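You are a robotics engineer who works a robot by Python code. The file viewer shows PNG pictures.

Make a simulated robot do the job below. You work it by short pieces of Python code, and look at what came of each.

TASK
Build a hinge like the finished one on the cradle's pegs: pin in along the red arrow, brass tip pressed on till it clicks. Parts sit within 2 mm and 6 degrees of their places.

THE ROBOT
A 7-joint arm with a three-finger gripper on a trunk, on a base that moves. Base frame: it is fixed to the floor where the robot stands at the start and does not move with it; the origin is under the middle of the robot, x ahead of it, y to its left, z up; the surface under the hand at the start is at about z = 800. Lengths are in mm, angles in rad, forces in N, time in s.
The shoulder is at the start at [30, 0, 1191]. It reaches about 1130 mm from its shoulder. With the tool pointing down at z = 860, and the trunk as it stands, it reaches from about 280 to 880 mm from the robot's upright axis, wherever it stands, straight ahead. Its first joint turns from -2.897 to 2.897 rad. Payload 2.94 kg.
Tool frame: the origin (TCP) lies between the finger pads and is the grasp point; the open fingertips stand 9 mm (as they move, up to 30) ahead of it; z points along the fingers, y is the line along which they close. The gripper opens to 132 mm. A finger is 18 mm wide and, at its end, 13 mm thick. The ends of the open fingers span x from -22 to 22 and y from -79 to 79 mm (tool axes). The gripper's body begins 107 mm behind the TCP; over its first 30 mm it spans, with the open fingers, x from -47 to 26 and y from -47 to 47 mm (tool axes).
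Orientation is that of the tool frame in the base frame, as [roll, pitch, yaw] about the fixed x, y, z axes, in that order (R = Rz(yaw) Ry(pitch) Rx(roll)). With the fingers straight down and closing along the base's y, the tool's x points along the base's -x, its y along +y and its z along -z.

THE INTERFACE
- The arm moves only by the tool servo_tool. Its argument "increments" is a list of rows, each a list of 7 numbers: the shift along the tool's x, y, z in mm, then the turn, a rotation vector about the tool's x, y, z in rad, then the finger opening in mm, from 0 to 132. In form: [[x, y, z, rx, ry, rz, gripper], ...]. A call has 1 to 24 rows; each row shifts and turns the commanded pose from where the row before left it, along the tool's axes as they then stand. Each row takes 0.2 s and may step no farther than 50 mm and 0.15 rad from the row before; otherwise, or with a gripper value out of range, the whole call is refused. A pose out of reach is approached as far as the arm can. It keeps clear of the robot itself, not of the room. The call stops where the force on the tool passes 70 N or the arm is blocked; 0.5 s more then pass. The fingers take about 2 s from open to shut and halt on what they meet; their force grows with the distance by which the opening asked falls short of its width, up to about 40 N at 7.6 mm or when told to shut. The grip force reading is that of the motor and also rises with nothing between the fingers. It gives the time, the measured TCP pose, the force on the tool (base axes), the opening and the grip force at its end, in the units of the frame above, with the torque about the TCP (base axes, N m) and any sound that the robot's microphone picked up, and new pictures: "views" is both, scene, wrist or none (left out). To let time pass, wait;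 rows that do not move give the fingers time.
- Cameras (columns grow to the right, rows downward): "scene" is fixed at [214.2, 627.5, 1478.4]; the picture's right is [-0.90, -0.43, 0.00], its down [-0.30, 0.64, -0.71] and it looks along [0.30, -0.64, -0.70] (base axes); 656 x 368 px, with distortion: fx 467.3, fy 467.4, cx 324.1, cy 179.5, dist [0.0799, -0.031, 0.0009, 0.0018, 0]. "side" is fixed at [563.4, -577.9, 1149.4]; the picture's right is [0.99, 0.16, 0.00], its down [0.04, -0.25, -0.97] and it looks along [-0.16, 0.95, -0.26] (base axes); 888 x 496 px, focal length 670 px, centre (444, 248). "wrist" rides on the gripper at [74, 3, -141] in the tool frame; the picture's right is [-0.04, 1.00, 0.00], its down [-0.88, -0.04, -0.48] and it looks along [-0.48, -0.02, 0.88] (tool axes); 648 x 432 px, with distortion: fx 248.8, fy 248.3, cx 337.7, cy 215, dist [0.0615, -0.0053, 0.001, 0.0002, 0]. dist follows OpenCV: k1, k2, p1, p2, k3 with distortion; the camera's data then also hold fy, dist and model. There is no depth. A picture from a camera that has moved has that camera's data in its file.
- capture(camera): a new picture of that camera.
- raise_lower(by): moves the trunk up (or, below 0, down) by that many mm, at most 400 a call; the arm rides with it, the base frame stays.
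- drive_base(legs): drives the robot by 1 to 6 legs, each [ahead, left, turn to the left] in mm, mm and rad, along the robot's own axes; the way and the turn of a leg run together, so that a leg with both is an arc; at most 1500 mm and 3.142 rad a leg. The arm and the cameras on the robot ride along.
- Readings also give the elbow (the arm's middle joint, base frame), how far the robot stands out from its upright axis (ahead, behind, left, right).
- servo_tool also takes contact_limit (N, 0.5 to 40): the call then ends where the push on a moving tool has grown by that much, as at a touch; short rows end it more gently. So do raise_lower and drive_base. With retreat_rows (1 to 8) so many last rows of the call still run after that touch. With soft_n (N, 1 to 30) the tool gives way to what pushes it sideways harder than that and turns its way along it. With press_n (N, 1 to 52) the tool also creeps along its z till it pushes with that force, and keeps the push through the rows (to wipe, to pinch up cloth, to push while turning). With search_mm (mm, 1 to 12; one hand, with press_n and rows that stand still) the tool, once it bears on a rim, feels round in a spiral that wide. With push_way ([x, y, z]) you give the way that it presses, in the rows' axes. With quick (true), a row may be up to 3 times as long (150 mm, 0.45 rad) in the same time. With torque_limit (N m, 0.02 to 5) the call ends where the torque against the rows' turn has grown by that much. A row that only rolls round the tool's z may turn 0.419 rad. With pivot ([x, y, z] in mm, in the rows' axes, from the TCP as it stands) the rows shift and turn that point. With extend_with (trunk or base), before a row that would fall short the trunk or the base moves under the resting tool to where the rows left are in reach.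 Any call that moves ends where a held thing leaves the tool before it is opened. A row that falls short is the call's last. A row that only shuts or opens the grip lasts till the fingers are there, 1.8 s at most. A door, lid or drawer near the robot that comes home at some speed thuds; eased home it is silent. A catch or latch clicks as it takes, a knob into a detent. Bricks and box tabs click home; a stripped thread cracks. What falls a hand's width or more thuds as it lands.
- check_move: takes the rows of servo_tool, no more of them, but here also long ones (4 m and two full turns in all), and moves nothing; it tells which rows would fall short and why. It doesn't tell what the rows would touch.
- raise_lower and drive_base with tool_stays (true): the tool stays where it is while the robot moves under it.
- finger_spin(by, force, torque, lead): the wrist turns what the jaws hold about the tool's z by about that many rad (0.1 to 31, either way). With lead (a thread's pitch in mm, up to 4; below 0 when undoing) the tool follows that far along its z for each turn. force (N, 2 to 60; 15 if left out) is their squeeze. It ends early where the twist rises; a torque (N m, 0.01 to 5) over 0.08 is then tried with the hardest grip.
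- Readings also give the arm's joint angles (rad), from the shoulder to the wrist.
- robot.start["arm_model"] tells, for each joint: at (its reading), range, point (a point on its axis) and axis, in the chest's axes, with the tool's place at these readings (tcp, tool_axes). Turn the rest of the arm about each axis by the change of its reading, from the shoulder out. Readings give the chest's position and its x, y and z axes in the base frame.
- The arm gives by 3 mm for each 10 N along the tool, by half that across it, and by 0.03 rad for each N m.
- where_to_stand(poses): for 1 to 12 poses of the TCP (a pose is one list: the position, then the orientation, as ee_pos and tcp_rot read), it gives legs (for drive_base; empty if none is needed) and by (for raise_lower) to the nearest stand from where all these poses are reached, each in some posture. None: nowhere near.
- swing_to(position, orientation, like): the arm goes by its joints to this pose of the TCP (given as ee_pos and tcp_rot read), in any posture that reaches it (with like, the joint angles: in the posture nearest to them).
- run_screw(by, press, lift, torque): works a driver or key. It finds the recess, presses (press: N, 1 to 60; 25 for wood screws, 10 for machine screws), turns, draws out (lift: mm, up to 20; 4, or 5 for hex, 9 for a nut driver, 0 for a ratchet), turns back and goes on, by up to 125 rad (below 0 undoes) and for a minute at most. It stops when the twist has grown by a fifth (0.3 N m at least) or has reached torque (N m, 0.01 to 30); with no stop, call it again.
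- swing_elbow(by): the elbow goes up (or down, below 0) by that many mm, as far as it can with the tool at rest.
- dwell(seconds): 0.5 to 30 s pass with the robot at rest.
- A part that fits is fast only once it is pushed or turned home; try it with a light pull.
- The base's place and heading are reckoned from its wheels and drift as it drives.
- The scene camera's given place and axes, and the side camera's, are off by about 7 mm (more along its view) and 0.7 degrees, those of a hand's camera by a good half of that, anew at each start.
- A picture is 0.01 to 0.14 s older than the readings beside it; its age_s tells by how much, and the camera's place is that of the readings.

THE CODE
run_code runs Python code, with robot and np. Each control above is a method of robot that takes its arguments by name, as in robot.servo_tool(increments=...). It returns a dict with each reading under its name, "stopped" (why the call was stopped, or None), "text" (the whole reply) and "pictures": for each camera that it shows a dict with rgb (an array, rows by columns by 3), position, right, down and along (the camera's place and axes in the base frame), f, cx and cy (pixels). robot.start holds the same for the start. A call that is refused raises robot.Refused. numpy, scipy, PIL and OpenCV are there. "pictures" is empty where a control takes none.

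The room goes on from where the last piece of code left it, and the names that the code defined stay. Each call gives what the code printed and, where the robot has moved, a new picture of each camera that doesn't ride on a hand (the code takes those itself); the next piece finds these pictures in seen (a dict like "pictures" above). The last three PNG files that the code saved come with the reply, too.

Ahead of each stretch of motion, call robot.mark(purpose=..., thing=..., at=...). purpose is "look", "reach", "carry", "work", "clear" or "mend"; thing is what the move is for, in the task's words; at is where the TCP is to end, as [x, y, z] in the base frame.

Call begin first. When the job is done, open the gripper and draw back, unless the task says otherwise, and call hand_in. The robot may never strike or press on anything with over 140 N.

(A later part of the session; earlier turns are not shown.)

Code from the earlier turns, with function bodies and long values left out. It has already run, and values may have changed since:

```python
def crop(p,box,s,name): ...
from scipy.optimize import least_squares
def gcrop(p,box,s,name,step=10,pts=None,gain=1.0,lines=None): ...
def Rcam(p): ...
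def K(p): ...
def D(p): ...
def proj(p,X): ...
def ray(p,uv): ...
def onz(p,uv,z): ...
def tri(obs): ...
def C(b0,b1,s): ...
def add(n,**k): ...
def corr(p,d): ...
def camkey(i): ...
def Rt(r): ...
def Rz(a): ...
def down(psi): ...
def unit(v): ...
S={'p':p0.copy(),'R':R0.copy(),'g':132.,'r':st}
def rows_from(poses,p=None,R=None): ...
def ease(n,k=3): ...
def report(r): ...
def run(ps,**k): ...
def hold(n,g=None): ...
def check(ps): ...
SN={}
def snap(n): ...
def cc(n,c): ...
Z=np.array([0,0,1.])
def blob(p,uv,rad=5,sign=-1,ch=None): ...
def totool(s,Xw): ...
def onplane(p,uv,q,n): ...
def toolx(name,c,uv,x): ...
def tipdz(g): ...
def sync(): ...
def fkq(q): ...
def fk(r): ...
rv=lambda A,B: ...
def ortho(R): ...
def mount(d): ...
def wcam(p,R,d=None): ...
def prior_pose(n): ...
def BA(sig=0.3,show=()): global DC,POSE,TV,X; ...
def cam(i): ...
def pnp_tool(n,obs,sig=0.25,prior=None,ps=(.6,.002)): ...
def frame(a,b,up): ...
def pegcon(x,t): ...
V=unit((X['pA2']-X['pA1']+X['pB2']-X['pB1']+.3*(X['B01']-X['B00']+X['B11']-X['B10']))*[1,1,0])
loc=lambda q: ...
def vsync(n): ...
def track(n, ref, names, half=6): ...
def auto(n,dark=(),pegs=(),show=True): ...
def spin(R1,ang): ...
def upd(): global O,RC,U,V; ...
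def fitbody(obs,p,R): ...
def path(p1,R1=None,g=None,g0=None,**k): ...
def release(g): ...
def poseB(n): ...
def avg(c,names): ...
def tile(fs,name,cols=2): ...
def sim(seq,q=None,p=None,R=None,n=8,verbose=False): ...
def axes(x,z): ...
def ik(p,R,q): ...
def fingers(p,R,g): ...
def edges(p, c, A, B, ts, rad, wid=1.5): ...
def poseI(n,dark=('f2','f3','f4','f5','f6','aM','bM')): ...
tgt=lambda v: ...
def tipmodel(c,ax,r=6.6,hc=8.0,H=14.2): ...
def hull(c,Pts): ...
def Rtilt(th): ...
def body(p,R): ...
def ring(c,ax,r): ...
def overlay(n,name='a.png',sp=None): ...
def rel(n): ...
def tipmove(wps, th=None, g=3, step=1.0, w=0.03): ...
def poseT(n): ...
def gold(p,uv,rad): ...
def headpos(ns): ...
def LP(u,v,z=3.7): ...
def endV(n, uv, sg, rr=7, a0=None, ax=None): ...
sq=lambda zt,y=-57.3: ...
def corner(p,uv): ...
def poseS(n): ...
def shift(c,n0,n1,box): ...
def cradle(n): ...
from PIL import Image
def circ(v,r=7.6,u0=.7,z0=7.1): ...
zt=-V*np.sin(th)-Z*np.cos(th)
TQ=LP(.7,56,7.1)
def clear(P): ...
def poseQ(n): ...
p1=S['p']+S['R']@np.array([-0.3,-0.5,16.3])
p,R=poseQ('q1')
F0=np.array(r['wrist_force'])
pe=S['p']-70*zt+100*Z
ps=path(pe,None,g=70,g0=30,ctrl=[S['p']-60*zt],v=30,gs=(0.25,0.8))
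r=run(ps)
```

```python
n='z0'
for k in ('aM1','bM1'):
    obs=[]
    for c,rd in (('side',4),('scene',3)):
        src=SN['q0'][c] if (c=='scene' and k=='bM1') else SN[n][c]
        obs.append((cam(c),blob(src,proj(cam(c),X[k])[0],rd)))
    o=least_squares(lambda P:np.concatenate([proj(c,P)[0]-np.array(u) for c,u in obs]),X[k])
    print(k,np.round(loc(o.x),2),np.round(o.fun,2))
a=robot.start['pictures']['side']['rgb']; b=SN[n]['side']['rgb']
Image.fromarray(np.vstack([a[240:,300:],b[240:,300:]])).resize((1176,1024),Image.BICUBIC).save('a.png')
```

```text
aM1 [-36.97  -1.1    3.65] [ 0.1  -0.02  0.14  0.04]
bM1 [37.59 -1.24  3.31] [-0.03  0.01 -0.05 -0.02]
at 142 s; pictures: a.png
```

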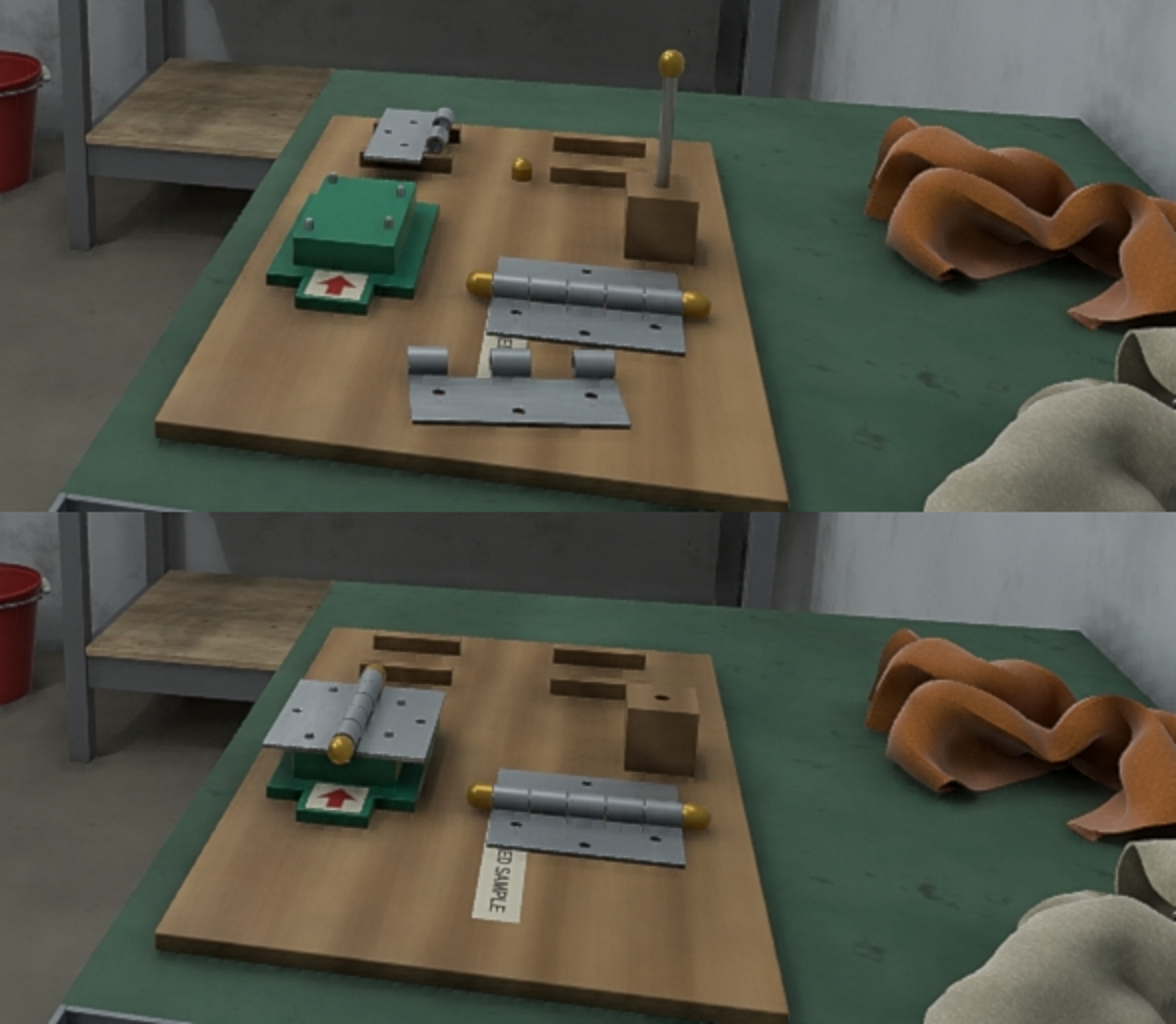

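Request:
hand_in()

```text
Handed in.
```

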